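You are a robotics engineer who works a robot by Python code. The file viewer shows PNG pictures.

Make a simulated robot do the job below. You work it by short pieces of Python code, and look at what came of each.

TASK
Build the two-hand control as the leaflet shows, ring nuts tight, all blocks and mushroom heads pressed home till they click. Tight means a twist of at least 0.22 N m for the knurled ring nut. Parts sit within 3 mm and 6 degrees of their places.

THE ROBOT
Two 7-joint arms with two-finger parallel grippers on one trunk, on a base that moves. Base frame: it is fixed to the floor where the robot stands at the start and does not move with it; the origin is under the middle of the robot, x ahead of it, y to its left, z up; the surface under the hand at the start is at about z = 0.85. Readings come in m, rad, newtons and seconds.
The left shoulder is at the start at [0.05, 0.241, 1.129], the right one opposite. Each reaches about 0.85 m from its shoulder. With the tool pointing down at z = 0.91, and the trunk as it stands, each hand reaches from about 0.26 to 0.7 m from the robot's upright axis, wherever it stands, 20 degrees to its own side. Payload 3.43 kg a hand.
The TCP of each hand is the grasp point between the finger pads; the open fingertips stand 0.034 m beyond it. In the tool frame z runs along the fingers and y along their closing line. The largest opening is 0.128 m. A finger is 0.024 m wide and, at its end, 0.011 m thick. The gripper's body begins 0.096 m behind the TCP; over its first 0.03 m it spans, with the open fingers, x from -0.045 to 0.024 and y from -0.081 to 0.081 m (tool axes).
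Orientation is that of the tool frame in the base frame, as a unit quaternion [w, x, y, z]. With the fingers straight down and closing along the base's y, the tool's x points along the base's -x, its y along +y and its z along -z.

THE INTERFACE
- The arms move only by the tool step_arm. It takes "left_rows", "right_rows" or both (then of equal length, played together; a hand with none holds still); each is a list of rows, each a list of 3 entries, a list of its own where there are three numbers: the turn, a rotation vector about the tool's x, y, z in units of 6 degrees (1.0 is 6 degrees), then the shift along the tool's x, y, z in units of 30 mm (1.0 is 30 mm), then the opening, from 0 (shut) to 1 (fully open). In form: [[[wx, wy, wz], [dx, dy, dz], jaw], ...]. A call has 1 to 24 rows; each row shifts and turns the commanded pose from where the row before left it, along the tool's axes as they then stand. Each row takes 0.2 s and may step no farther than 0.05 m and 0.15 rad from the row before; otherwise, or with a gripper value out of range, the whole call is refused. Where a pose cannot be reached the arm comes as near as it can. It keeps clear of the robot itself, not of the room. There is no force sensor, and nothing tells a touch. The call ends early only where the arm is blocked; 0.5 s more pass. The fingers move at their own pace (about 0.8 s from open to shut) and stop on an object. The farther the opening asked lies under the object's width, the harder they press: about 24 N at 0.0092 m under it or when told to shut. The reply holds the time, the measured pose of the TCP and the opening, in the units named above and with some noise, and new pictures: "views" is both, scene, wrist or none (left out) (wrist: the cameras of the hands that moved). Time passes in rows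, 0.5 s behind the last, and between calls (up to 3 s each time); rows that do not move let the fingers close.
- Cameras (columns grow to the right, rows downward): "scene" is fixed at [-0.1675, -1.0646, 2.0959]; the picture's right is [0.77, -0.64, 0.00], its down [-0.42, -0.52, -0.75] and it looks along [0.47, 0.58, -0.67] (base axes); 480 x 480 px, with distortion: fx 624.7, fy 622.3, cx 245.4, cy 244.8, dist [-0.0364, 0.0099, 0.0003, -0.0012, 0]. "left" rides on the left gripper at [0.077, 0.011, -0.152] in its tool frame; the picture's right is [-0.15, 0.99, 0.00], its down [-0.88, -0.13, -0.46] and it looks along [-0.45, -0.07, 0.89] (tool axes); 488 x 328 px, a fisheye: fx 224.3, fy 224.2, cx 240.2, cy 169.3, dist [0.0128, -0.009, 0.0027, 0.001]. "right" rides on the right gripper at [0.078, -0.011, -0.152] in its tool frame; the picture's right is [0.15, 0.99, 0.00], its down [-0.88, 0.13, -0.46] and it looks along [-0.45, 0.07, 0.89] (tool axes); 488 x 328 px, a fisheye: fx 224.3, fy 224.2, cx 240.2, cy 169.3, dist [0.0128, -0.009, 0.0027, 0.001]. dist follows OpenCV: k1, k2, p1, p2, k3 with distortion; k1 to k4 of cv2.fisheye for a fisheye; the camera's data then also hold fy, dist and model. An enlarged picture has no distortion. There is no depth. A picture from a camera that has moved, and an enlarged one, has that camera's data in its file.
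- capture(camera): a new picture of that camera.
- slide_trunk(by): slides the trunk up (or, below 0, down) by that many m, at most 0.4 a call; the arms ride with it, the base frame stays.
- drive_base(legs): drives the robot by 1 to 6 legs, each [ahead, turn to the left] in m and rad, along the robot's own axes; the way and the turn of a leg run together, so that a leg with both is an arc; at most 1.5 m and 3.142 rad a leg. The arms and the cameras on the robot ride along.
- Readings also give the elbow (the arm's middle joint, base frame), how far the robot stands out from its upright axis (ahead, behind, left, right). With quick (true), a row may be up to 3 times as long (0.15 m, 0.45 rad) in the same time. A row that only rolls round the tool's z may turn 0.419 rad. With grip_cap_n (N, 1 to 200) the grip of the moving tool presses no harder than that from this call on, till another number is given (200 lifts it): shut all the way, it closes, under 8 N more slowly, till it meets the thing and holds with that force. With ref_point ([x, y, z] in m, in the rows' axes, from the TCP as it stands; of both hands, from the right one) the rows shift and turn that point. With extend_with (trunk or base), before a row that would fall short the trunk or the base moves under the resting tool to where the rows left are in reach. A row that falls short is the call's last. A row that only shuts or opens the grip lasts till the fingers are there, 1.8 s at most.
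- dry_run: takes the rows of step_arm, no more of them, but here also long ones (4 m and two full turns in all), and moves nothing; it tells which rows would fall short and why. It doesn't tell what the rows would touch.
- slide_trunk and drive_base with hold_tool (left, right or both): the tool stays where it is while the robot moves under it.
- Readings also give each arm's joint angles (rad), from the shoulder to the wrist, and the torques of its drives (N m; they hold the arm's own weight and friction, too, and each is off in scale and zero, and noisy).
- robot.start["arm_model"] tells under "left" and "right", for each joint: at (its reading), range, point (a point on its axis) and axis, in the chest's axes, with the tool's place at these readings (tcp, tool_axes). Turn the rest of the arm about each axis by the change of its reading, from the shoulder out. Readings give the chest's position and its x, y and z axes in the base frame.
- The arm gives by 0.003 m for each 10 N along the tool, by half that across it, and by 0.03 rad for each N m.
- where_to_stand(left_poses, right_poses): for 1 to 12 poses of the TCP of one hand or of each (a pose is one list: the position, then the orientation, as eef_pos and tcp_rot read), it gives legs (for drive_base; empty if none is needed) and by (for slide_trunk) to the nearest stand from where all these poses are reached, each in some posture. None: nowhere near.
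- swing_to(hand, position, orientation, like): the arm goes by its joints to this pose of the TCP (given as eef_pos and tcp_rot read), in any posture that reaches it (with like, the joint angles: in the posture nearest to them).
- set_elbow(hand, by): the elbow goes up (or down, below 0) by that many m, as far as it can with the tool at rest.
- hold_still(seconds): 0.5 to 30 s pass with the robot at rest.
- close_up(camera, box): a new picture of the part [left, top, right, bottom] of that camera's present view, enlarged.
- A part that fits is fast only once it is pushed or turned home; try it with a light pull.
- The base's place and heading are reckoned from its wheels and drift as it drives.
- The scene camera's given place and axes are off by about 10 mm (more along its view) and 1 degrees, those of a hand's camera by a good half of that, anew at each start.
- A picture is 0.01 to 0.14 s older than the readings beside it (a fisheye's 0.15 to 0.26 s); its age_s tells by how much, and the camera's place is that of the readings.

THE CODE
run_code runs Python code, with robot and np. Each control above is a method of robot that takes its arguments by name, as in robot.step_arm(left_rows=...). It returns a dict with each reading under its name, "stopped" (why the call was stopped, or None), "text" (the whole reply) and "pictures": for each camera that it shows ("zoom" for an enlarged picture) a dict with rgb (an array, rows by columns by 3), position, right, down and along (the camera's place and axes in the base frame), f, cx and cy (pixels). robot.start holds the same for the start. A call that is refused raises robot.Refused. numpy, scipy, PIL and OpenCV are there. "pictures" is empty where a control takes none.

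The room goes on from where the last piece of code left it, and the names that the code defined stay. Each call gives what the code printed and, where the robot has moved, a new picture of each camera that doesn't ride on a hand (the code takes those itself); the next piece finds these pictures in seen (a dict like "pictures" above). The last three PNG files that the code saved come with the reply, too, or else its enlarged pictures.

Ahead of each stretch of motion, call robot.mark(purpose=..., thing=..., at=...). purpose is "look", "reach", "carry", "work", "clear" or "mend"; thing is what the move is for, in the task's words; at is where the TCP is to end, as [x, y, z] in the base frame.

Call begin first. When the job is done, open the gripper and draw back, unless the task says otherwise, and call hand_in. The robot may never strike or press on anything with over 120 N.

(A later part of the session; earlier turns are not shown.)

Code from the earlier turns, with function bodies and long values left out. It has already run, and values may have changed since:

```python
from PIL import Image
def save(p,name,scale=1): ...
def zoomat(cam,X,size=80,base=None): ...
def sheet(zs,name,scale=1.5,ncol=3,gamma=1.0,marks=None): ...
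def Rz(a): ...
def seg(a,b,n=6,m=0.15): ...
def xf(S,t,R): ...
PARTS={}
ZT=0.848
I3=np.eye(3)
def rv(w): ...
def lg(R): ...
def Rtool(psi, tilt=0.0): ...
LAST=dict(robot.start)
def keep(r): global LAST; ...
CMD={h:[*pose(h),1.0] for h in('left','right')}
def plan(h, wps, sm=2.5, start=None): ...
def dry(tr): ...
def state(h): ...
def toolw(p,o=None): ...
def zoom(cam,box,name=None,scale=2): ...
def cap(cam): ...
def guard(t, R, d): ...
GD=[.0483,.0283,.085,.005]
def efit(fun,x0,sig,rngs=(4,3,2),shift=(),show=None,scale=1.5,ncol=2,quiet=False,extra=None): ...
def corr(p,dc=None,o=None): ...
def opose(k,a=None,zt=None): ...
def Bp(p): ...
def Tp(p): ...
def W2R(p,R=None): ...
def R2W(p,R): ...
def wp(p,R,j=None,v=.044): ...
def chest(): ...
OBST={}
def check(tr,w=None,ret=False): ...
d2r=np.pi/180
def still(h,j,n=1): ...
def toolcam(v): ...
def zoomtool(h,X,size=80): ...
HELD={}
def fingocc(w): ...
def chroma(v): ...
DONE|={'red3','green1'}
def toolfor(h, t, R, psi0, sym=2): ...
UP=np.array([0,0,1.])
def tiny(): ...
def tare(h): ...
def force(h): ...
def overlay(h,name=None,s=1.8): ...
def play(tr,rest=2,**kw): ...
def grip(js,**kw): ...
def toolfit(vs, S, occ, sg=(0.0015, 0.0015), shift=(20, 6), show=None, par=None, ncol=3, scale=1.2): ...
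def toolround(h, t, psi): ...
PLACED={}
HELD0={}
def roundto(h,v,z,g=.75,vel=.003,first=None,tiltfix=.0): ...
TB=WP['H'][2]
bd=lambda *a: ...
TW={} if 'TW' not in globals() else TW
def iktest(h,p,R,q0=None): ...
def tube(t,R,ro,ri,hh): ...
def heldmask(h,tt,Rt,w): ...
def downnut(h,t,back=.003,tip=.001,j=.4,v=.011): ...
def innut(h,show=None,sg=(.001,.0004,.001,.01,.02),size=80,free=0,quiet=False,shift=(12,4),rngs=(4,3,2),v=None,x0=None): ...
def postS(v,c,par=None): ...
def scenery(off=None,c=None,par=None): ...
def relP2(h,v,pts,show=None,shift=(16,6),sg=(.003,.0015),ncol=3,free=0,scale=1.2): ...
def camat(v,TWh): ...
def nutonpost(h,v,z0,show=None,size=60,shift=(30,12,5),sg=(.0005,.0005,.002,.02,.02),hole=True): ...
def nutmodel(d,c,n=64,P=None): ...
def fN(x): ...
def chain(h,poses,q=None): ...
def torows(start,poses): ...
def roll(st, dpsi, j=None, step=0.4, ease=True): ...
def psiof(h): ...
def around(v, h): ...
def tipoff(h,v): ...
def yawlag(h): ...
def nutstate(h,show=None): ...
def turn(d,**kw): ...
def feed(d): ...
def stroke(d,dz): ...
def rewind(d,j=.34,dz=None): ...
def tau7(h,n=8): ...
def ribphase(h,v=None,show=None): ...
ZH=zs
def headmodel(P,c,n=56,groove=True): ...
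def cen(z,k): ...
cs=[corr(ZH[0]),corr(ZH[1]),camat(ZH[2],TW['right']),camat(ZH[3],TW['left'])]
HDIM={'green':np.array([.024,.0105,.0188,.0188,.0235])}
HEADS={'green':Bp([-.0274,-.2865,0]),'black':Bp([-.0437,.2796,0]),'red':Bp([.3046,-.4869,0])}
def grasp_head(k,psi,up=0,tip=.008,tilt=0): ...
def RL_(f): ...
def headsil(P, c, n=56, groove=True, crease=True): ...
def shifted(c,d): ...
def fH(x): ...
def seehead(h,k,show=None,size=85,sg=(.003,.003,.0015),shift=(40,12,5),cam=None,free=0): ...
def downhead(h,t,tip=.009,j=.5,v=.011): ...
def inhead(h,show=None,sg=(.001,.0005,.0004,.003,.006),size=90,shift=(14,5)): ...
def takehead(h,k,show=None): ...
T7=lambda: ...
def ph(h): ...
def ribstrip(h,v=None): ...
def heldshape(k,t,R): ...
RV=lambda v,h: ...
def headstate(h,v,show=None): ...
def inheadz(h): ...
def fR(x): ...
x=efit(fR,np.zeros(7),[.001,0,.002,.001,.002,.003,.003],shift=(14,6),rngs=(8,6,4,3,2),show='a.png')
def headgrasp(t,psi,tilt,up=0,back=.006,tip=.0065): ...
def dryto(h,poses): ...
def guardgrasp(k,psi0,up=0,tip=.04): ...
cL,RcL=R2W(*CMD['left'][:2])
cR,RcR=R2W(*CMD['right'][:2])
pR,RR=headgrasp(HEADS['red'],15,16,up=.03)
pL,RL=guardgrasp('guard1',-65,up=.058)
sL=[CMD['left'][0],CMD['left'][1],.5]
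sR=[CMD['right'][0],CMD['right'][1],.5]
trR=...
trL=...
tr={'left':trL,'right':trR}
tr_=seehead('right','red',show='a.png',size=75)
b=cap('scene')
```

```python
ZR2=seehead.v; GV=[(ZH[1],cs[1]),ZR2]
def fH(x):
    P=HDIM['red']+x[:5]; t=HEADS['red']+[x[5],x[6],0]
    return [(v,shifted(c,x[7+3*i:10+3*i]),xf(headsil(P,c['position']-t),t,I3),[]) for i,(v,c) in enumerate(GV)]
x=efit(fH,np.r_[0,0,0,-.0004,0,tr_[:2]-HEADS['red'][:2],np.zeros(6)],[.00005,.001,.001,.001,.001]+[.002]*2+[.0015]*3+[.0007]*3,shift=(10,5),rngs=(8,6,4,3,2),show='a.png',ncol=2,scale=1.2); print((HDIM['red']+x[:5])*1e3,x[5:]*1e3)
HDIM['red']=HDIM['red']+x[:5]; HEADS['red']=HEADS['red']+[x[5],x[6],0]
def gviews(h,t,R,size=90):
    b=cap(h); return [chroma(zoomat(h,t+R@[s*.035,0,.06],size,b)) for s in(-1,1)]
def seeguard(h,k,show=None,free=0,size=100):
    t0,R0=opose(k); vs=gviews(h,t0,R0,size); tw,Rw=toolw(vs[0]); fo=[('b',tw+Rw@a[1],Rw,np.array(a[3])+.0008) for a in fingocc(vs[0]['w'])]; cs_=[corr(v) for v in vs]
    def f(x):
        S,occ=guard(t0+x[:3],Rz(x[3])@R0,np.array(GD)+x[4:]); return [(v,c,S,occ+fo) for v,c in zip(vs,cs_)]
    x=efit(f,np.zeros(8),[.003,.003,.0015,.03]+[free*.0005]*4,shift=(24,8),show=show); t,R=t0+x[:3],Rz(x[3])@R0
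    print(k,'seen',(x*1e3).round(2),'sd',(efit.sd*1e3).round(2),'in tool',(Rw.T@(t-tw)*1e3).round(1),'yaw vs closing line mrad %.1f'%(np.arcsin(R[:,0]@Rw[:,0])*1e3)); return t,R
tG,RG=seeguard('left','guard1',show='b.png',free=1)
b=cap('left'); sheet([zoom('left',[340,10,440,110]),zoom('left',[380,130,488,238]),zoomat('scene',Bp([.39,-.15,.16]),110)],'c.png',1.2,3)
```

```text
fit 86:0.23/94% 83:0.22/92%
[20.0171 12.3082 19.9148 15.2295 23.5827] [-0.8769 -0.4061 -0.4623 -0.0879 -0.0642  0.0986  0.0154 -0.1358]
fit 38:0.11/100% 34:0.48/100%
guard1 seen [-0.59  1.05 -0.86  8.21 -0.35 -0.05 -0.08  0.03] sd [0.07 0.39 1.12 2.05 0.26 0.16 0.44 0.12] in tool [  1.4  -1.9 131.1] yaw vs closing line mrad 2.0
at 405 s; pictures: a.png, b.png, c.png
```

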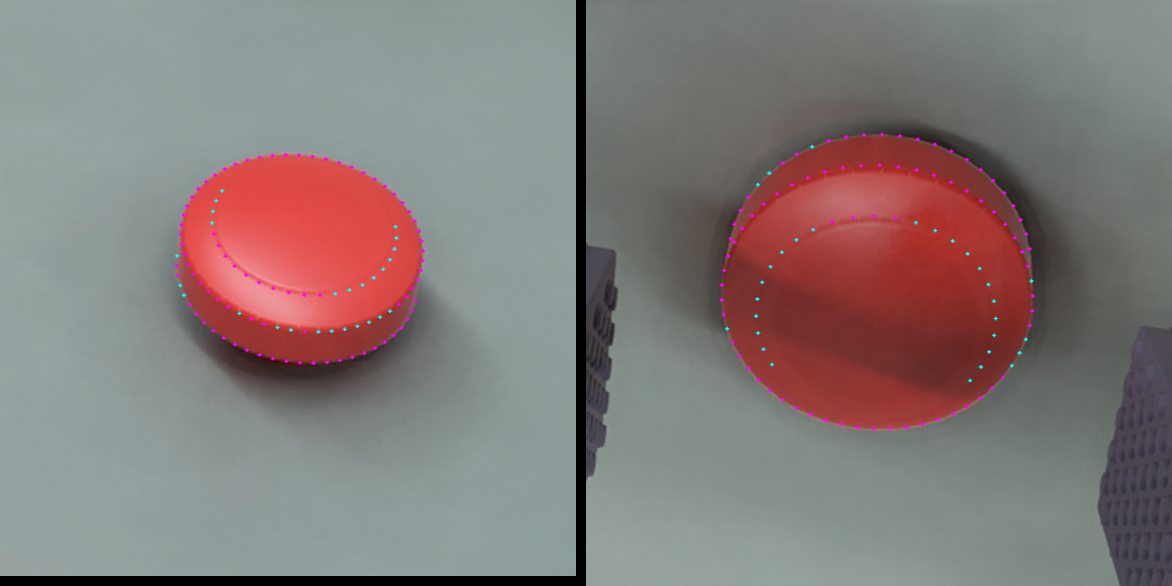

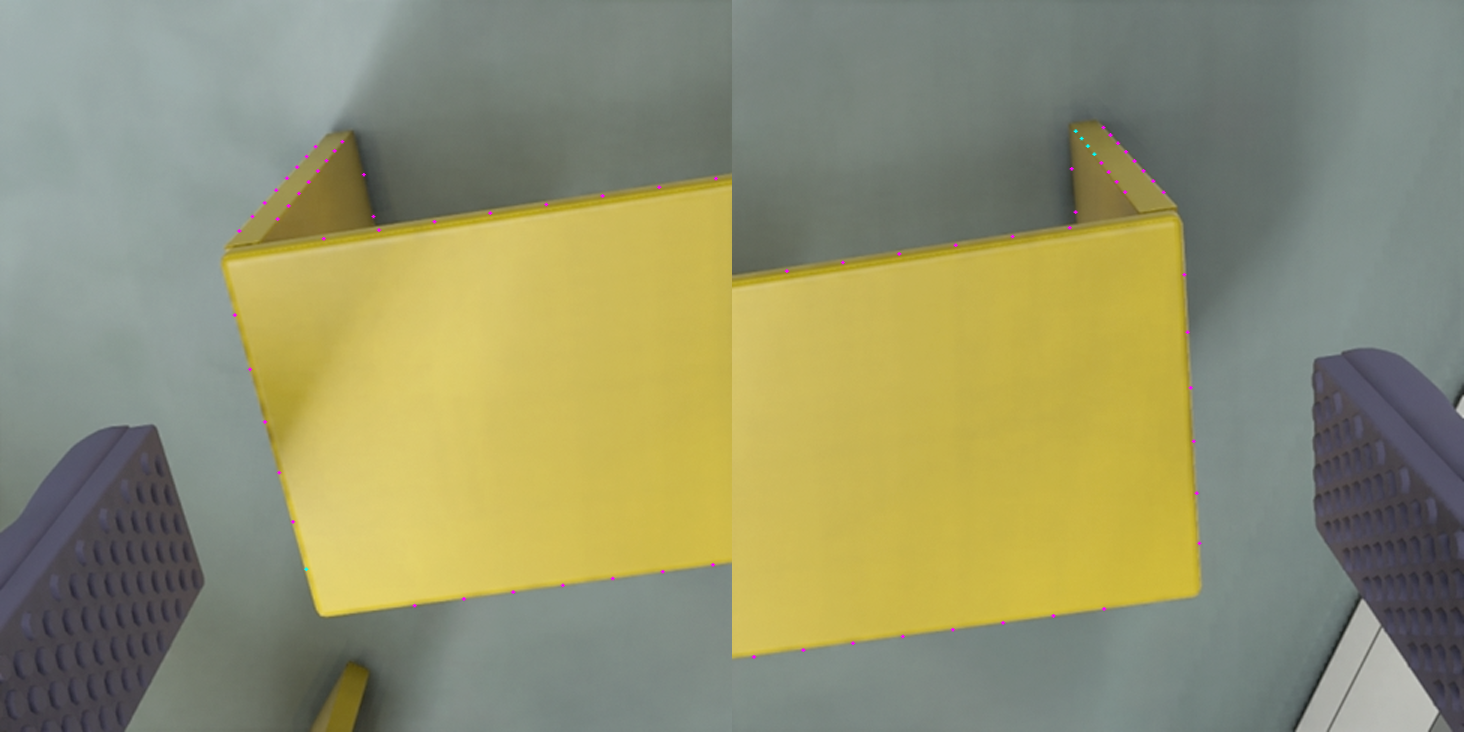

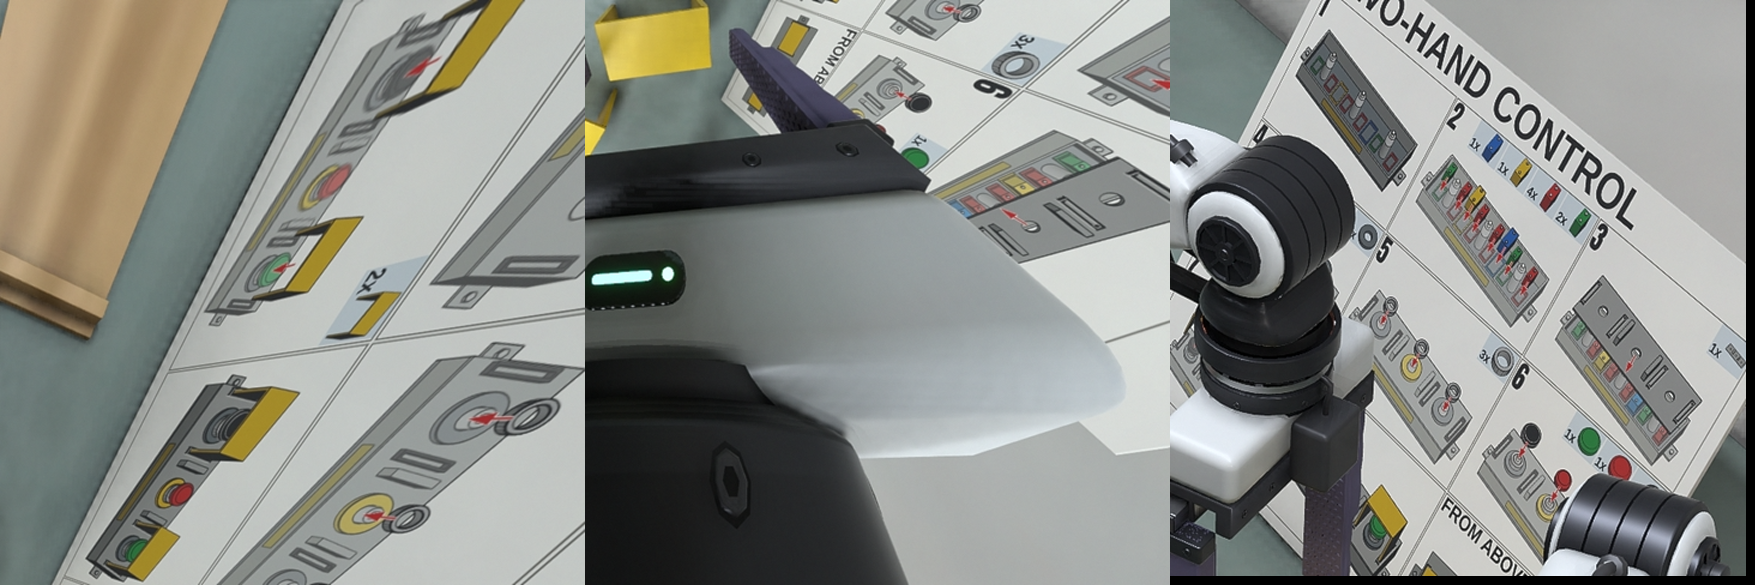

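```python
def guard2(t,R,d,c):
    # outline for a camera at c (world) beside a long side, between the legs' planes
    hx,hy,h,th=d; cl=R.T@(c-t); g=np.sign(cl[1]); b=.00015; S=[]
    S+=[seg((-hx,-g*(hy-b),h-b),(hx,-g*(hy-b),h-b),24,.05),seg((-hx+th,g*(hy-b),h-th+b),(hx-th,g*(hy-b),h-th+b),24,.05)]
    occ=[('b',t+R@[0,0,h-th/2],R,(hx-.0003,hy-.0003,th/2-.0003))]
    for s in(-1,1):
        S+=[seg((s*(hx-b),-hy,h-b),(s*(hx-b),hy,h-b),14,.08),seg((s*(hx-b),g*(hy-b),0),(s*(hx-b),g*(hy-b),h),16,.05),seg((s*(hx-th+b),g*(hy-b),0),(s*(hx-th+b),g*(hy-b),h-th),12,.05),
            seg((s*(hx-th+b),-hy,b),(s*(hx-th+b),hy,b),16,.05),seg((s*(hx-th),g*(hy-b),b),(s*hx,g*(hy-b),b),4,.25),seg((s*(hx-th+b),-g*(hy-b),0),(s*(hx-th+b),-g*(hy-b),h-th),12,.05)]
        occ.append(('b',t+R@[s*(hx-th/2),0,h/2],R,(th/2-.0003,hy-.0003,h/2-.0003)))
    return xf(np.vstack(S),t,R),occ
def seeguard(h,k,show=None,free=0,size=100):
    t0,R0=opose(k); vs=gviews(h,t0,R0,size); tw,Rw=toolw(vs[0]); fo=[('b',tw+Rw@a[1],Rw,np.array(a[3])+.0008) for a in fingocc(vs[0]['w'])]; cs_=[corr(v) for v in vs]
    def f(x):
        S,occ=guard2(t0+x[:3],Rz(x[3])@R0,np.array(GD)+x[4:],cs_[0]['position']); return [(v,c,S,occ+fo) for v,c in zip(vs,cs_)]
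    x=efit(f,np.zeros(8),[.003,.003,.001,.03]+[free*.0005]*4,shift=(24,8),show=show); t,R=t0+x[:3],Rz(x[3])@R0; seeguard.x=x
    print(k,'seen',(x*1e3).round(2),'sd',(efit.sd*1e3).round(2),'in tool',(Rw.T@(t-tw)*1e3).round(1),'yaw vs closing line mrad %.1f'%(np.arcsin(R[:,0]@Rw[:,0])*1e3)); return t,R
tG,RG=seeguard('left','guard1',free=1)
def downguard(h,t,R,tip=.04,j=.9,v=.02):
    tw,Rw=toolw(cap(h)); c=R2W(*CMD[h][:2]); a=np.arctan2(R[1,0],R[0,0])+np.pi/2; a0=np.arctan2(-Rw[1,0],-Rw[0,0]); da=(a-a0+np.pi/2)%np.pi-np.pi/2
    tgt=np.array([t[0],t[1],ZT+tip+.034]); return plan(h,[wp(c[0]+tgt-tw,Rz(da)@c[1],j,v)])
tr_=seehead('right','red',size=75)
tw,Rw=toolw(cap('right')); pw,_=headgrasp(tr_,15,16); c=R2W(*CMD['right'][:2])[0]
robot.mark(purpose='reach',thing='red mushroom head',at=W2R(pw)[0].tolist())
tr={'left':downguard('left',tG,RG),'right':plan('right',[wp(c+pw-tw,None,.45,.009)])}; check(tr); play(tr)
tr_=seehead('right','red',show='a.png',size=75); tG,RG=seeguard('left','guard1',show='b.png',free=1,size=130); print(force('left'),force('right'))
```

```text
fit 76:0.37/90% 60:0.27/93%
guard1 seen [-0.76  1.1  -0.15  4.03 -0.34 -0.24  0.16  0.27] sd [0.05 0.27 0.84 1.35 0.18 0.12 0.36 0.09] in tool [  1.5  -2.1 130.4] yaw vs closing line mrad -2.2
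fit 83:0.21/100%
red seen at [-0.11 -0.05  0.2 ] tips vs head [-2.66 -1.49 41.09]
rows 7 near: {'left guard1': '-0.001@5'}
left ik err 0.0000 q end [ 1.65 -0.12 -1.59  1.06  1.65 -1.58  0.07] q7 range 0.05 0.07
right ik err 0.0000 q end [ 1.6   0.73 -1.67  1.26  1.55 -1.23  0.24] q7 range 0.24 0.25
every row is in reach
fit 84:0.25/94%
red seen at [-0.44  1.17 -0.48] tips vs head [6.16 0.9  8.42]
fit 84:0.46/91% 71:0.27/92%
guard1 seen [-1.13  2.07  0.7  -0.47 -0.26 -0.39  0.8   0.15] sd [0.05 0.33 0.77 1.54 0.21 0.13 0.36 0.09] in tool [-1.5 -1.5 75.5] yaw vs closing line mrad -3.3
[ 0.5045  0.4707 -0.0203] [ 0.4643 -0.011  -0.9558]
at 407 s; pictures: scene, a.png, b.png
```

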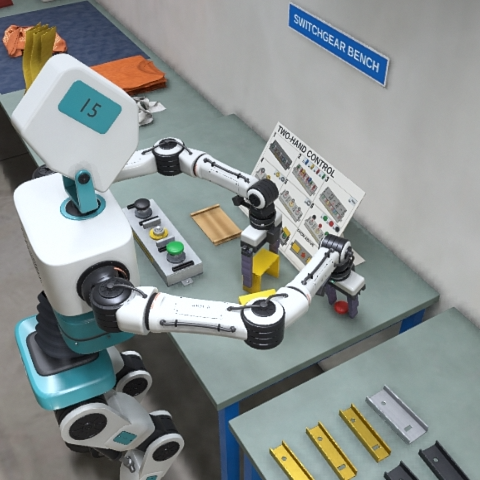

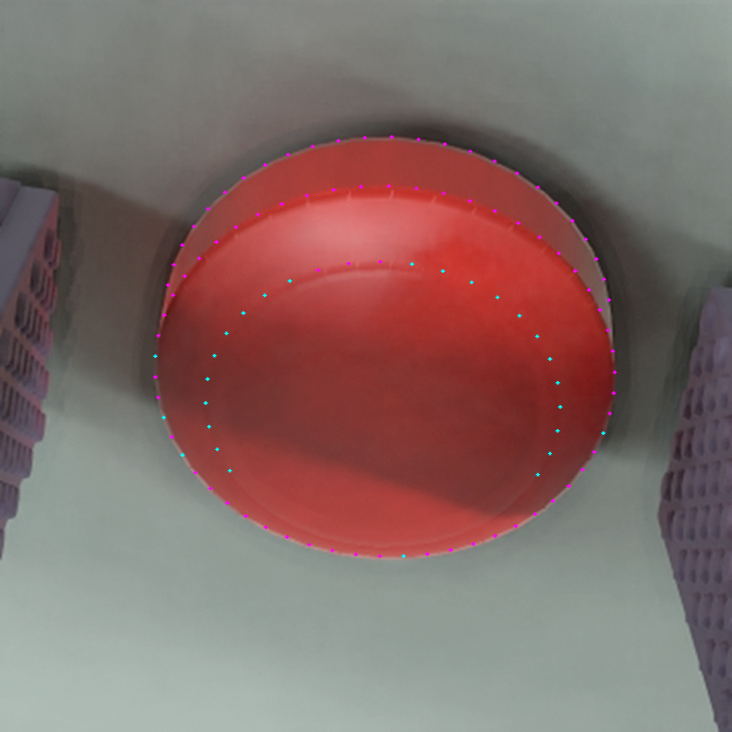

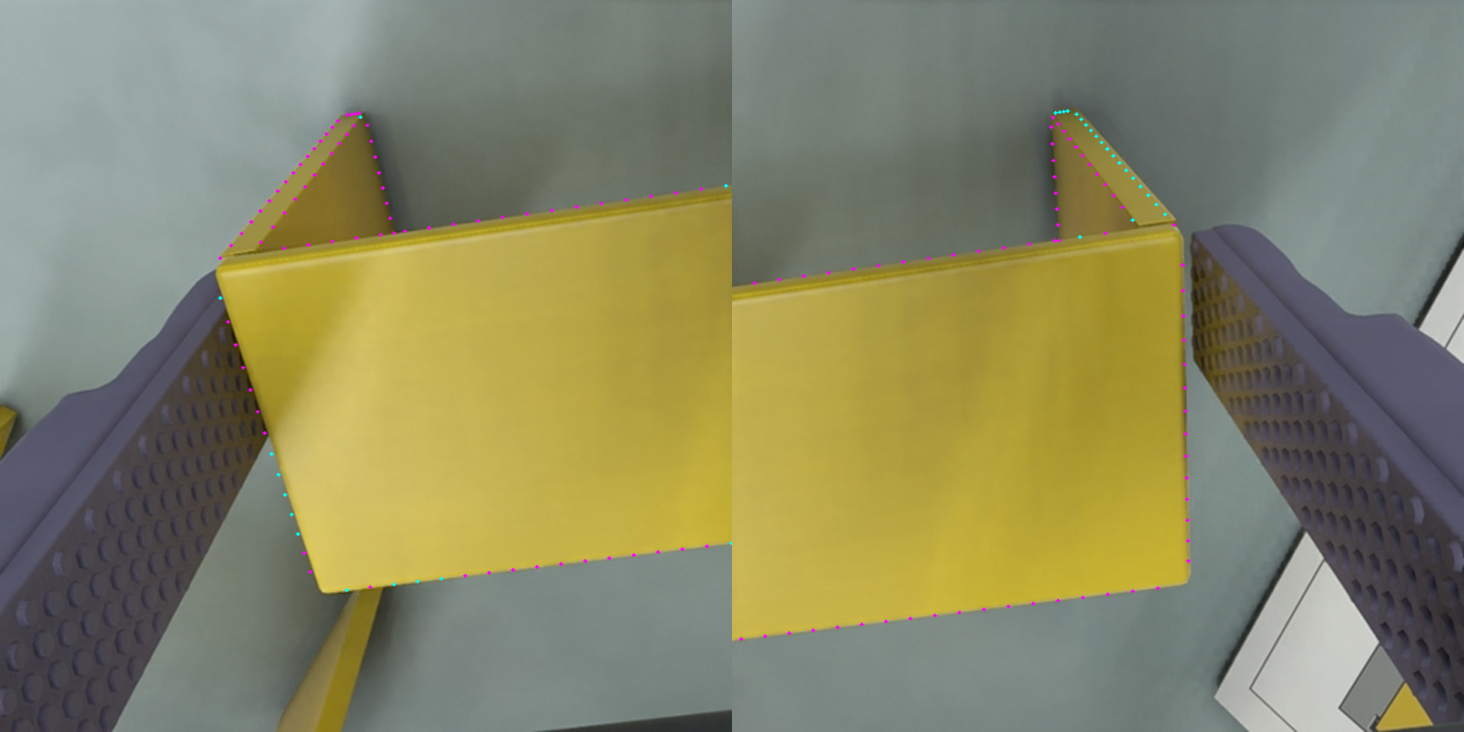

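```python
grip({'left':0,'right':0},grip_cap_n=200); keep(robot.hold_still(seconds=.5)); print(LAST['left_grip_width'],LAST['right_grip_width'])
takehead('right','red','a.png')
tG,RG=seeguard('left','guard1',size=130); tw,Rw=toolw(cap('left')); HELD['left']=['guard1',Rw.T@(tG-tw),Rw.T@RG]; DONE.add('guard1'); HELD0['left']=list(HELD['left'])
def inguard(h,show=None,free=0,sg=(.001,.0005,.0007,.004,.01,.005),shift=(12,5),ch=True):
    k,t0,R0=HELD[h]; vs=[zoomtool(h,t0+R0@[s*.035,0,.07],130) for s in(-1,1)]; g=np.sign((R0.T@(toolcam(vs[0])['position']-t0))[1]); vs+=[zoomtool(h,t0+R0@[s*.046,g*.022,.015],50) for s in(-1,1)]
    if ch: vs=[chroma(v) for v in vs]
    cams=[toolcam(v) for v in vs]; fo=[('b',a[1],a[2],np.array(a[3])+.0004) for a in fingocc(vs[0]['w']+.002)]
    def P(x):
        R=rv(x[3:6])@R0; return t0+x[:3]+(R0-R)[:,2]*.06,R
    def f(x):
        S,occ=guard2(*P(x),np.array(GD)+x[6:],cams[0]['position']); return [(v,c,S,occ+fo) for v,c in zip(vs,cams)]
    x=efit(f,np.zeros(10),list(sg)+[free*.0005]*4,shift=shift,show=show,scale=1.2); t,R=P(x); HELD[h]=[k,t,R]; inguard.x=x
    print(h,k,'in hand mm',(t*1e3).round(2),'change',(x*1e3).round(2),'sd',(efit.sd*1e3).round(2),'up',R[:,2].round(4),'long',R[:,0].round(4),'w',vs[0]['w'])
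inguard('left',show='b.png',free=1)
```

```text
0.0967 0.0389
fit 71:0.23/100%
red seen at [-0.15  0.33 -0.31] tips vs head [5.97 1.81 8.24]
bench by reading -0.30856724094963095
fit 72:0.19/100%
right red in hand mm [ 8.22 -0.19 40.17] change [-0.02  0.05 -0.04  0.17 -1.17] sd [0.09 0.04 0.24 2.65 3.2 ] up [-0.2747  0.0003 -0.9615] w 0.0389
fit 64:0.28/87% 45:0.27/95%
guard1 seen [0.25 2.15 0.5  3.59 0.   0.   0.   0.  ] sd [0.05 0.07 0.11 1.67 0.   0.   0.   0.  ] in tool [-2.  -0.3 75.7] yaw vs closing line mrad 0.8
fit 71:0.23/98% 67:0.27/97% 40:0.19/100% 29:0.42/96%
left guard1 in hand mm [-1.32 -0.28 75.38] change [ 0.38 -0.16 -0.35 -3.16  4.38  0.99 -0.08 -0.4   0.7   0.3 ] sd [0.23 0.05 0.59 0.9  0.92 0.74 0.14 0.1  0.28 0.06] up [ 0.0022 -0.0018 -1.    ] long [-0.0002  1.     -0.0018] w 0.0967
at 409 s; pictures: scene, a.png, b.png
```

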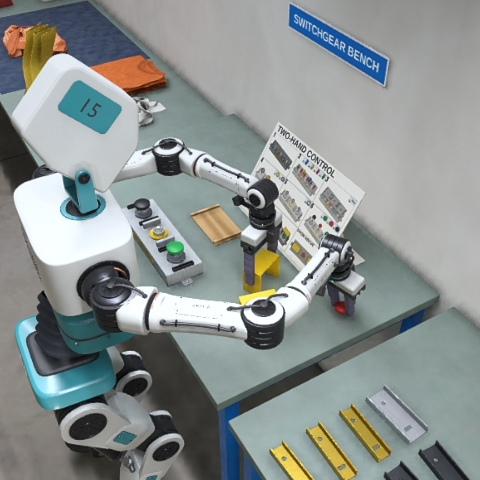

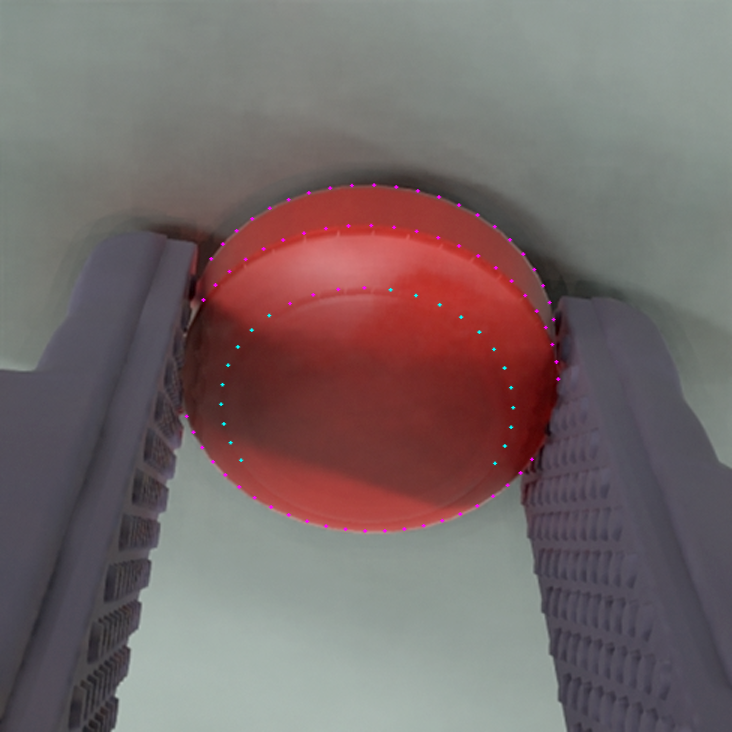

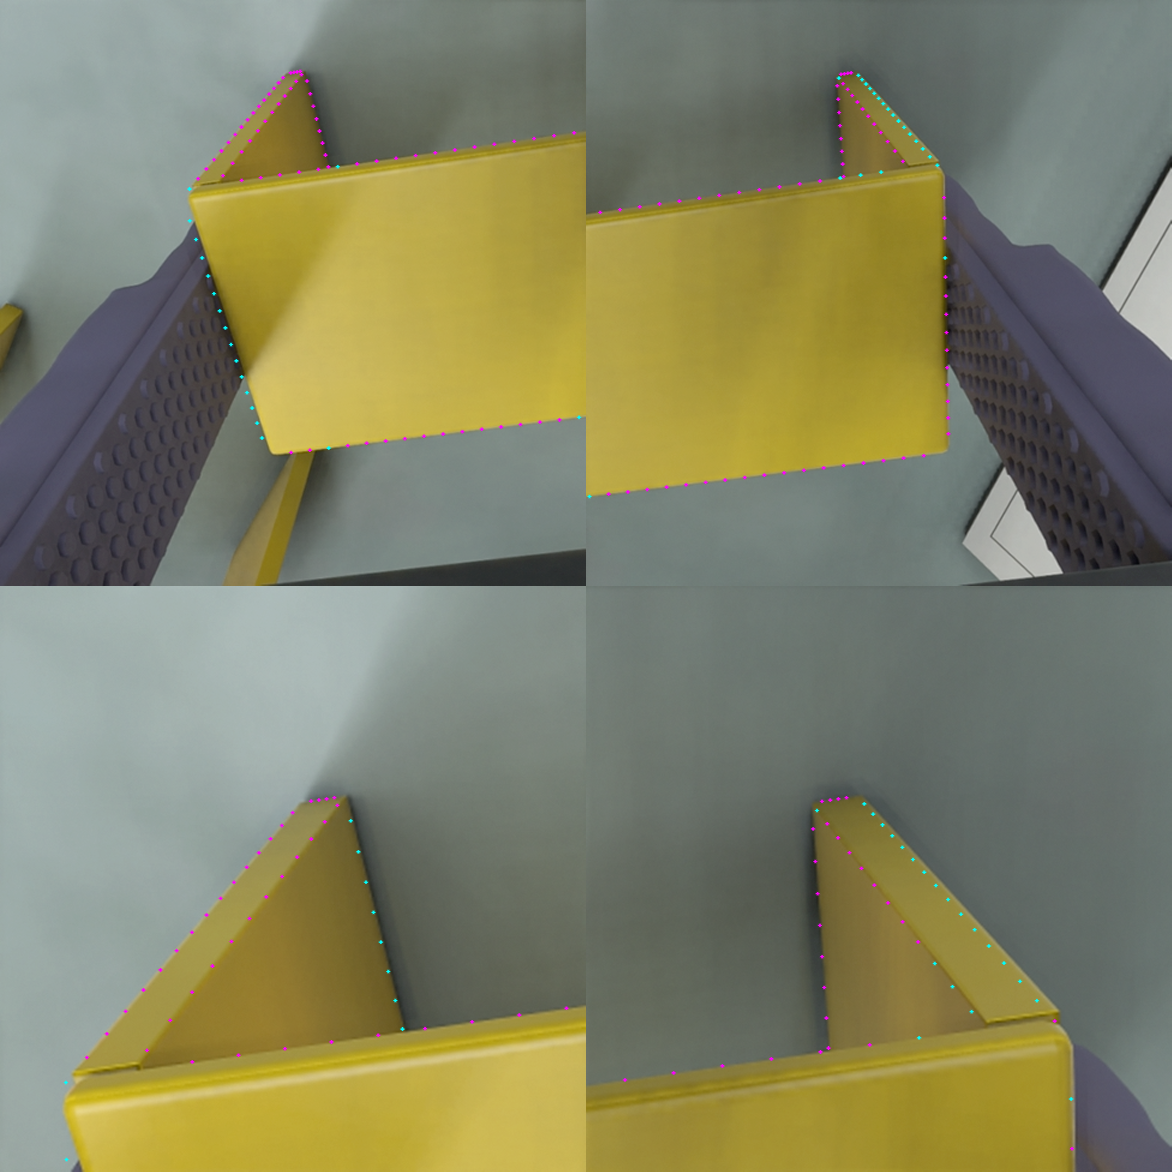

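```python
def guard2(t,R,d,c):
    hx,hy,h,th=d; cl=R.T@(c-t); g=np.sign(cl[1]); b=.00003; bp=.0004; S=[]
    S+=[seg((-hx,-g*(hy-bp*.7),h-bp),(hx,-g*(hy-bp*.7),h-bp),24,.05),seg((-hx+th,g*(hy-.0001),h-th+.0006),(hx-th,g*(hy-.0001),h-th+.0006),16,.05)]
    occ=[('b',t+R@[0,0,h-th/2],R,(hx-.0006,hy-.0005,th/2-.0007))]
    for s in(-1,1):
        S+=[seg((s*(hx-bp*.7),-hy,h-bp),(s*(hx-bp*.7),hy,h-bp),14,.08),seg((s*(hx-b),g*(hy-b),0),(s*(hx-b),g*(hy-b),h-th),16,.05),seg((s*(hx-th+b),g*(hy-b),0),(s*(hx-th+b),g*(hy-b),h-th),12,.05),
            seg((s*(hx-th+b),-hy,b),(s*(hx-th+b),hy,b),16,.05),seg((s*(hx-th),g*(hy-b),b),(s*hx,g*(hy-b),b),4,.25),seg((s*(hx-th+b),-g*(hy-b),0),(s*(hx-th+b),-g*(hy-b),h-th),12,.05)]
        occ.append(('b',t+R@[s*(hx-th/2),0,(h-th)/2],R,(th/2-.0003,hy-.0003,(h-th)/2-.0003)))
    return xf(np.vstack(S),t,R),occ
GD=[.0486,.028,.084,.005]
k,t0,R0=HELD['left']; HELD['left']=[k,np.array([-.0015,0,.0752]),np.array([[0,1,0],[1,0,0],[0,0,-1.]])]
print(R0.round(3),np.linalg.det(HELD['left'][2]))
inguard('left',show='b.png',free=.6,ch=False,shift=(8,4))
```

```text
[[-0.     1.     0.002]
 [ 1.     0.    -0.002]
 [-0.002  0.002 -1.   ]] 1.0
fit 80:0.19/96% 74:0.20/94% 39:0.29/92% 43:0.37/100%
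left guard1 in hand mm [-1.72 -0.07 75.35] change [-0.1   0.03  0.15  1.74 -2.02  0.92 -0.01 -0.11 -0.05 -0.02] sd [0.2  0.04 0.49 0.7  0.82 0.69 0.12 0.08 0.21 0.05] up [ 0.002   0.0017 -1.    ] long [-0.0009  1.      0.0017] w 0.0967
at 409 s; pictures: b.png
```

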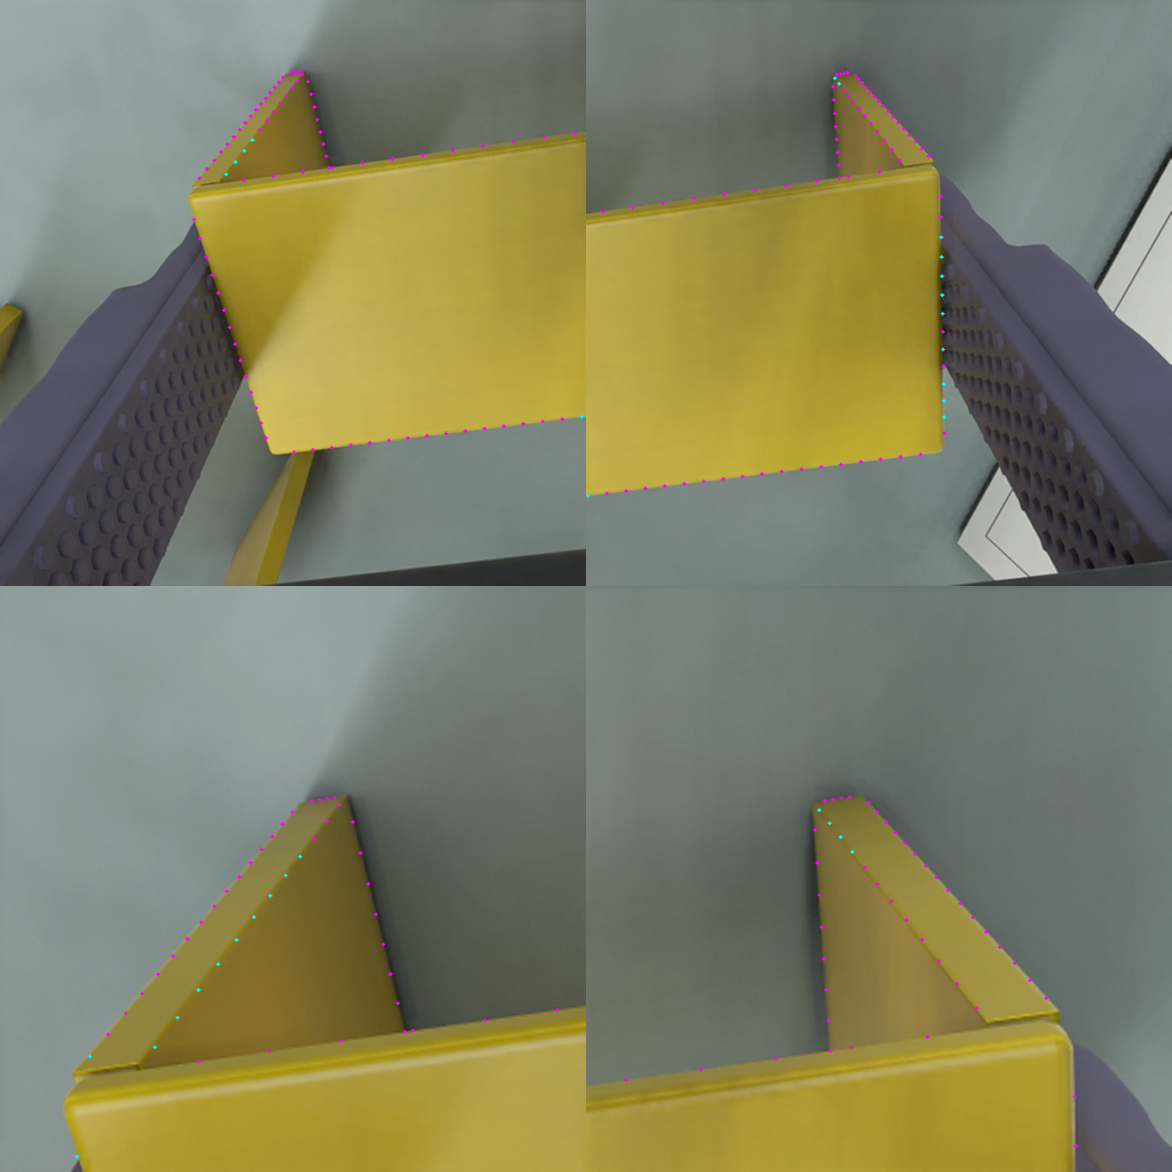

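```python
GD=[.04855,.0279,.084,.005]
cL,RcL=R2W(*CMD['left'][:2]); cR,RcR=R2W(*CMD['right'][:2])
def toolguard(h,t,psi): return toolfor(h,t,Rz(TB+np.pi/2),TB+psi*d2r)
pL,RL=toolguard('left',Bp([.125,.115,.07]),0)
trL=plan('left',[wp(cL+UP*.03,None,None,.02),wp(cL+bd(-.015,.11,.07),RcL@rv(lg(RcL.T@RL)*.25)),wp(pL,RL)])
HELD['right'][2]=HELD0['right'][2].copy(); pR,RR=toolround('right',Bp([0,0,.0795]),92)
trR=still('right',0,2)+plan('right',[wp(cR+bd(-.004,0,.035),None,None,.02),wp(Bp([.22,-.34,.175]),RcR@rv(lg(RcR.T@RR)*.35),None,.038),wp(pR+bd(.05,-.06,.045),RR,None,.04),wp(pR+bd(.003,-.004,.018),RR,None,.03),wp(pR,RR,None,.012)])
tr={'left':trL,'right':trR}; print(len(trL),len(trR)); check(tr)
```

```text
14 24
rows 24 near: {'right housing': '0.042@23', 'right hR': '0.046@17'}
left ik err 0.0000 q end [ 1.78  1.1  -1.51  1.87  1.74 -1.78  0.82] q7 range 0.07 0.82
right ik err 0.0000 q end [ 1.75 -0.17 -1.52  1.59  1.72 -1.31  0.12] q7 range 0.0 0.25
every row is in reach
at 409 s; pictures: scene
```

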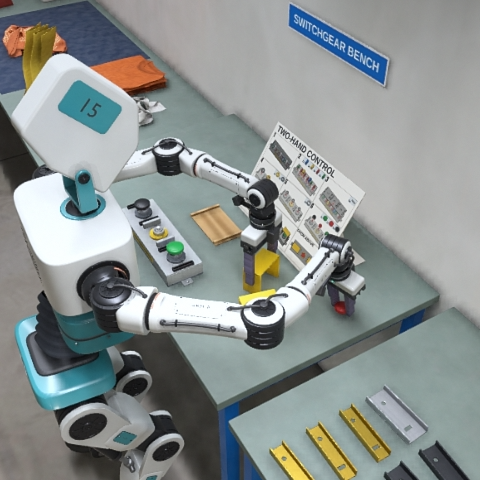

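```python
robot.mark(purpose='carry',thing='red mushroom head',at=W2R(pR)[0].tolist())
play(tr); state('left'); state('right'); tare('left'); tare('right')
RV=lambda v,h:[(0,.055,.05,100),(0,-.055,.05,100),(.05,0,.044,110),(-.05,0,.044,110),(0,-.16,.048,110),(0,0,.062,60)] if v==0 else around(v,h)[1:]+[(0,0,.06,60)]
inhead('right',size=75); headstate('right',0,'a.png')
# the left camera looks at the middle post from the side
TW['left']=toolw(cap('left')); save(zoomat('left',Bp([0,0,.075]),60),'b.png',1.5)
```

```text
left p [0.6719 0.2731 0.9955] err mm [-2.08 -0.28 -0.83] rot mrad [ 6.3 -1.1  4. ] w 0.0967 q [ 1.78  1.11 -1.52  1.88  1.73 -1.78  0.84] tau [10.46 -1.5   6.32 -0.66 -0.01 -0.09 -0.05]
right p [0.5331 0.1769 0.9716] err mm [-0.3   0.75  0.33] rot mrad [-0.1  0.4 -5.5] w 0.0389 q [ 1.75 -0.18 -1.53  1.59  1.71 -1.3   0.13] tau [12.19  2.45  6.49 -0.76 -0.02  0.33 -0.02]
fit 89:0.32/93%
right red in hand mm [ 8.04 -0.2  40.33] change [-0.1  -0.    0.14  0.11 -5.59] sd [0.09 0.03 0.22 2.43 3.09] up [-0.2704  0.0003 -0.9627] w 0.0389
right red vs post [ 0.94  1.42 78.37] in hand [ 7.91 -0.17 40.44] up [ -0. -12.] F [0. 0. 0.] cmd z 79.32 err z 0.33
at 415 s; pictures: scene, a.png, b.png
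```

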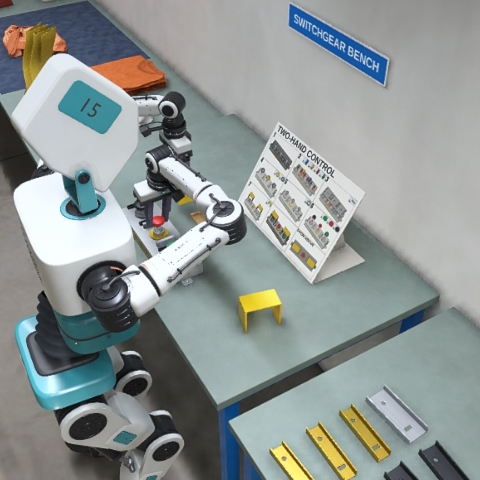

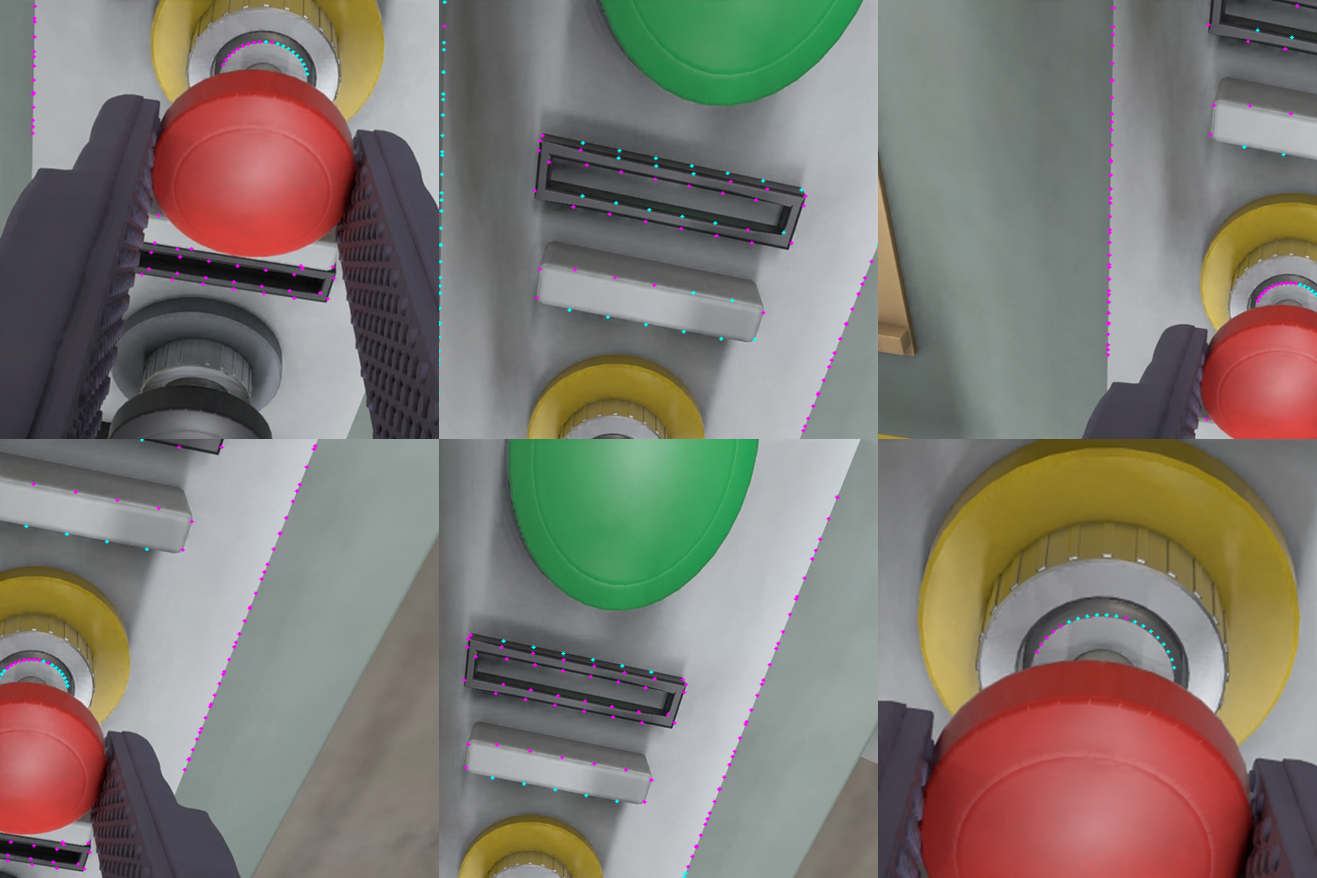

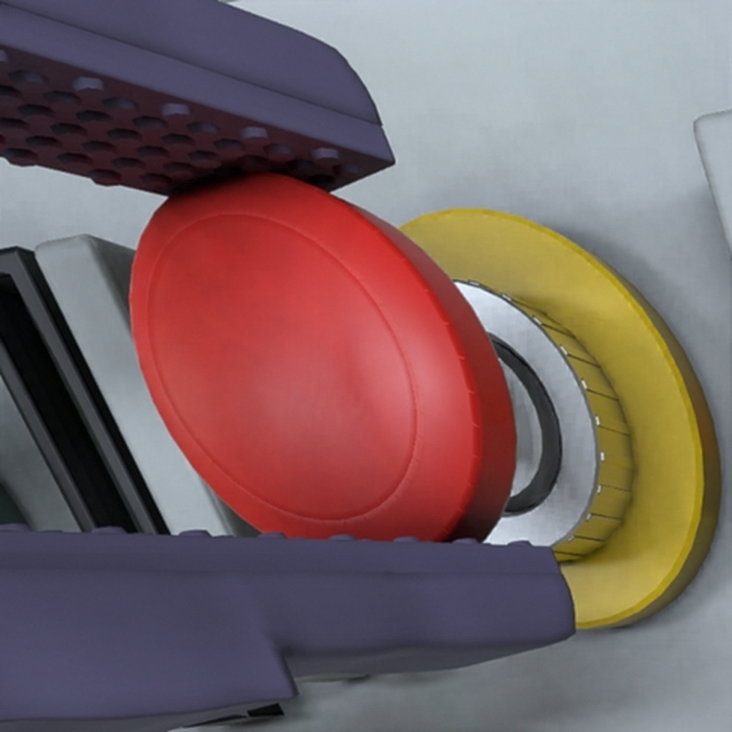

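```python
_inhead=inhead
def inhead(h,**kw):
    HELD[h][2]=HELD0[h][2].copy(); return _inhead(h,**kw)
HELD['right'][1]=HELD0['right'][1].copy(); inhead('right',size=75)
LV=[(0,.16,.048,100),(0,.06,.05,100),(.05,.1,.044,110),(-.05,.1,.044,110),(0,0,.062,50),(0,-.06,.05,60)]
def otherhand(h):
    tt,Rt=TW[h]; return heldmask(h,tt,Rt,LAST[h+'_grip_width'])
def locate(h,pts,other=None,show=None,sg=(.002,.0015),shift=(16,6)):
    b=cap(h); vs=[zoomat(h,Bp(p[:3]),p[3],b) for p in pts]; S,occ=scenery(c=corr(b)['position']); occ=occ+(otherhand(other) if other else [])
    TW[h]=toolfit(vs,S,lambda tt,Rt:occ+heldmask(h,tt,Rt,vs[0]['w']),sg=sg,shift=shift,show=show,scale=.9)
def red2(show=None):
    locate('right',RV(0,'right')); locate('left',LV,'right',show='b.png' if show else None)
    k,t0,R0=HELD['right']; tt,Rt=TW['right']; t=tt+Rt@t0; R=Rt@R0; V=[]
    fo=[('b',tt+Rt@a[1],Rt,np.array(a[3])+.001) for a in fingocc(LAST['right_grip_width'])]
    for h,s in(('right',70),('left',60)):
        z=zoomat(h,t+UP*.018,s); c=camat(z,TW[h]); V.append((z,c,R.T@(c['position']-t)))
    def f(x):
        P=HDIM['red'].copy(); P[[0,3]]*=1+x[3]; return [(z,c,xf(headsil(P,cl),t+x[:3],R),fo) for z,c,cl in V]
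    x=efit(f,np.zeros(4),[.002]*3+[.01],shift=(14,6),show=show,scale=1.2); d=Tp(t+x[:3]); print('red by one camera',(Tp(t)*1e3).round(2),'by both',(d*1e3).round(2),'scale',x[3]); return Rt.T@x[:3]
dx=red2('a.png'); print(dx*1e3)
```

```text
fit 89:0.29/93%
right red in hand mm [ 8.03 -0.2  40.35] change [-0.14  0.04  0.12  0.06 -5.81] sd [0.08 0.03 0.22 2.42 2.99] up [-0.2702  0.0002 -0.9628] w 0.0389
fit 62:0.30/83% 62:0.31/79% 64:0.25/89% 79:0.21/87% 90:0.20/87% 9:0.81/66%
tool fix [ 2.49 -0.63 -0.76  1.42  0.12 -1.27] sd [0.92 1.15 0.51 0.06 0.04 0.07]
fit 59:0.29/86% 129:0.18/92% 103:0.34/85% 114:0.26/86% 15:0.19/100% 42:0.21/92%
tool fix [-2.23 -0.61 -0.83  3.56 -0.32 -0.55] sd [1.05 1.47 0.34 0.09 0.09 0.2 ]
fit 82:0.31/95% 67:0.43/77%
red by one camera [ 0.97  1.28 78.41] by both [ 0.92  1.22 78.61] scale 0.0021731168122114865
[ 0.0009  0.0494 -0.207 ]
at 415 s; pictures: b.png, a.png
```

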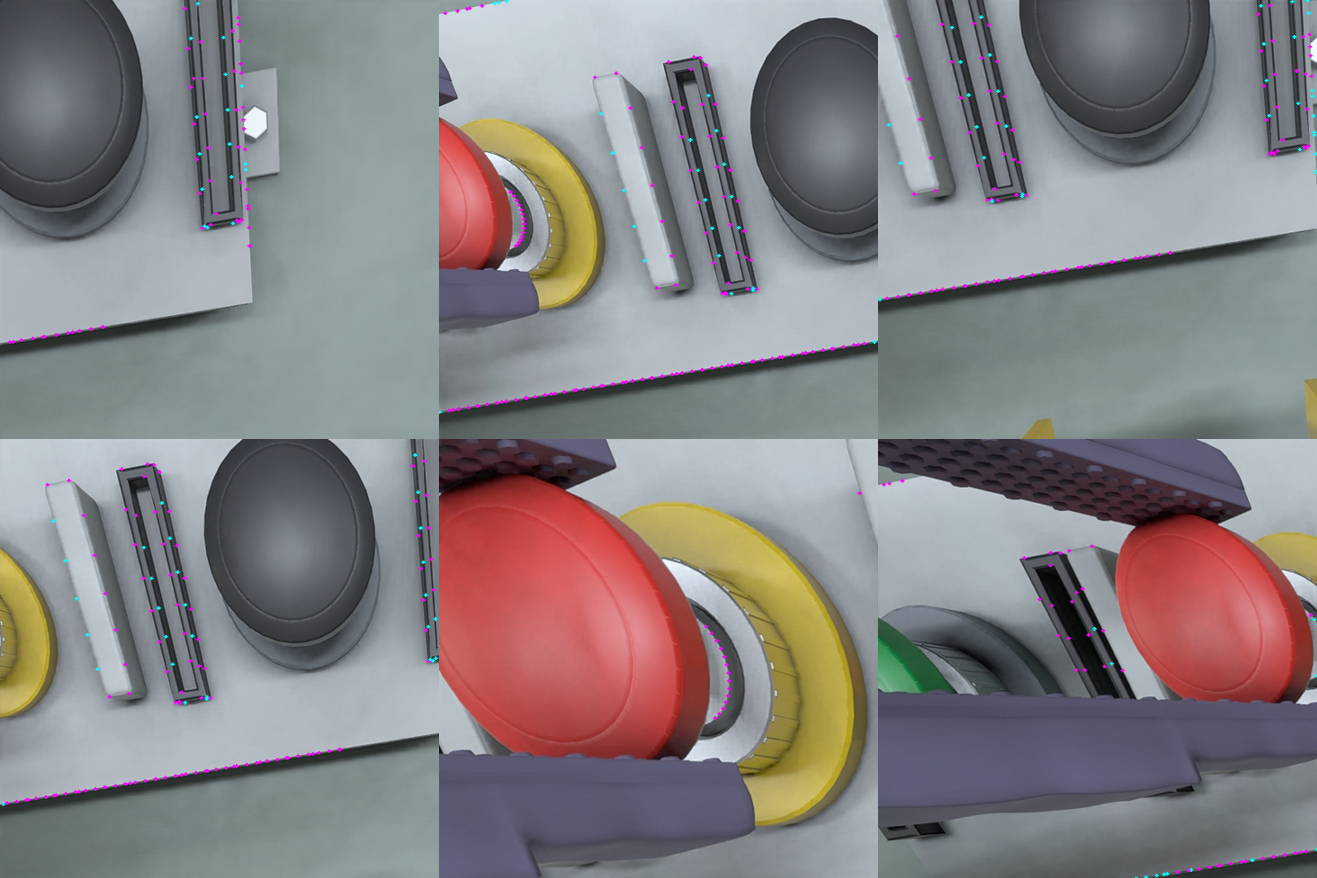

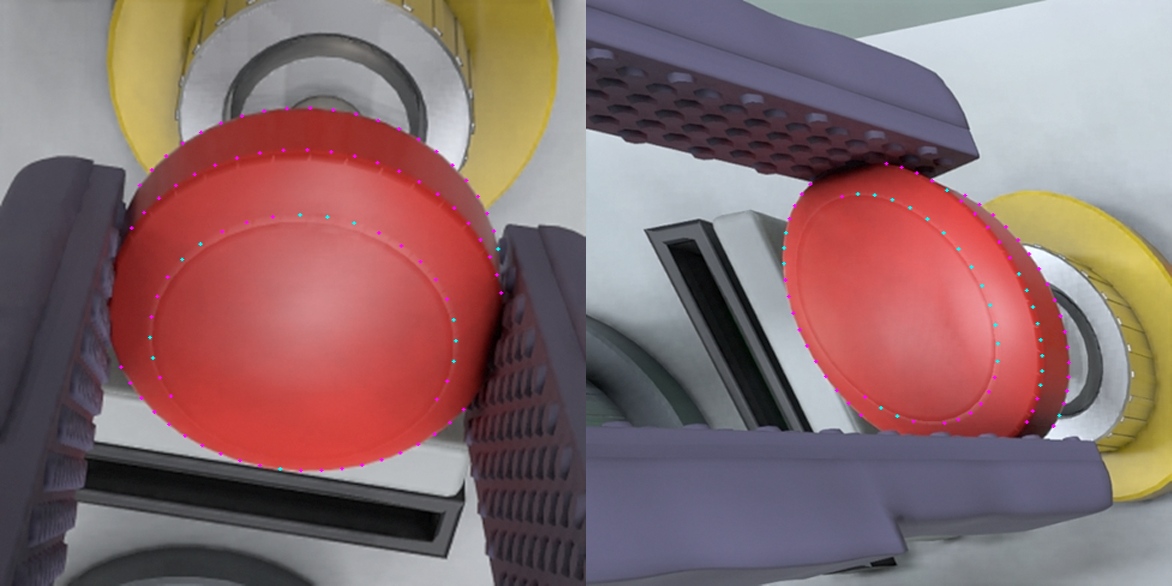

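```python
play({'right':roundto('right',0,.0748,g=.6,vel=.0015)}); red2(); d=headstate('right',0); tiny()
```

```text
fit 56:0.36/89% 64:0.40/93% 58:0.24/93% 73:0.16/90% 90:0.22/84% 9:0.88/55%
tool fix [ 2.58 -0.41 -1.26  0.89  0.82 -0.47] sd [0.95 1.17 0.51 0.06 0.04 0.07]
fit 59:0.30/88% 127:0.18/91% 103:0.33/85% 115:0.25/85% 12:0.20/100% 42:0.22/92%
tool fix [-2.27 -0.61 -0.77  3.54 -0.23 -0.55] sd [1.06 1.51 0.34 0.09 0.09 0.21]
fit 85:0.31/92% 72:0.50/81%
red by one camera [ 0.06  0.9  76.3 ] by both [-0.01  0.71 76.66] scale 0.001262655226228072
right red vs post [ 0.03  0.93 76.33] in hand [ 7.99 -0.17 40.32] up [  1. -10.] F [ 0.2 -0.1 -0.4] cmd z 75.80 err z 1.02
at 416 s; pictures: scene, t.png
```

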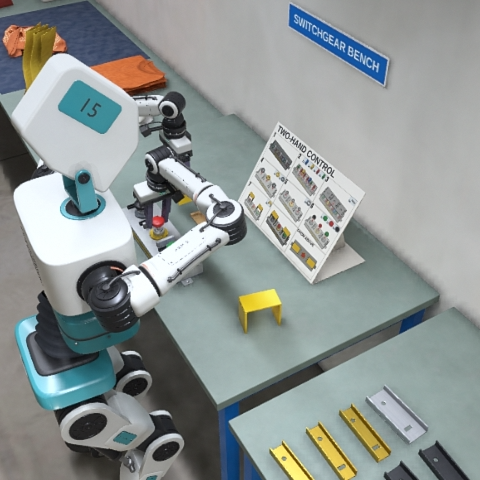

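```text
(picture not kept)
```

```python
c=R2W(*CMD['right'][:2])[0]; tare('right')
play({'right':plan('right',[wp(c+bd(0,-.00055,-.002),None,None,.0012),wp(c+bd(0,-.00055,-.0068),None,None,.0015)],sm=1)})
d=headstate('right',0); tiny()
```

```text
right red vs post [-0.73  0.92 70.6 ] in hand [ 7.97 -0.18 40.27] up [ -2. -12.] F [ 0.8 -0.5  2.5] cmd z 69.05 err z 2.80
at 418 s; pictures: scene, t.png
```

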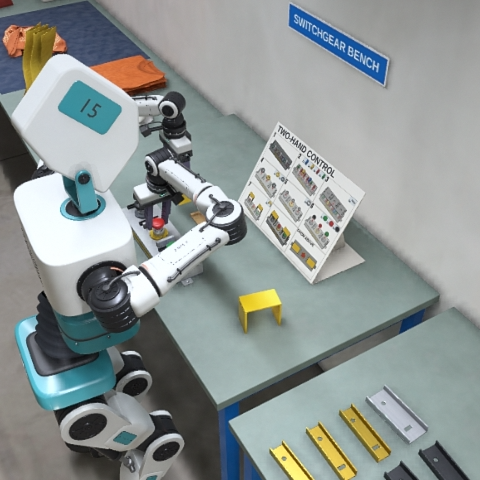

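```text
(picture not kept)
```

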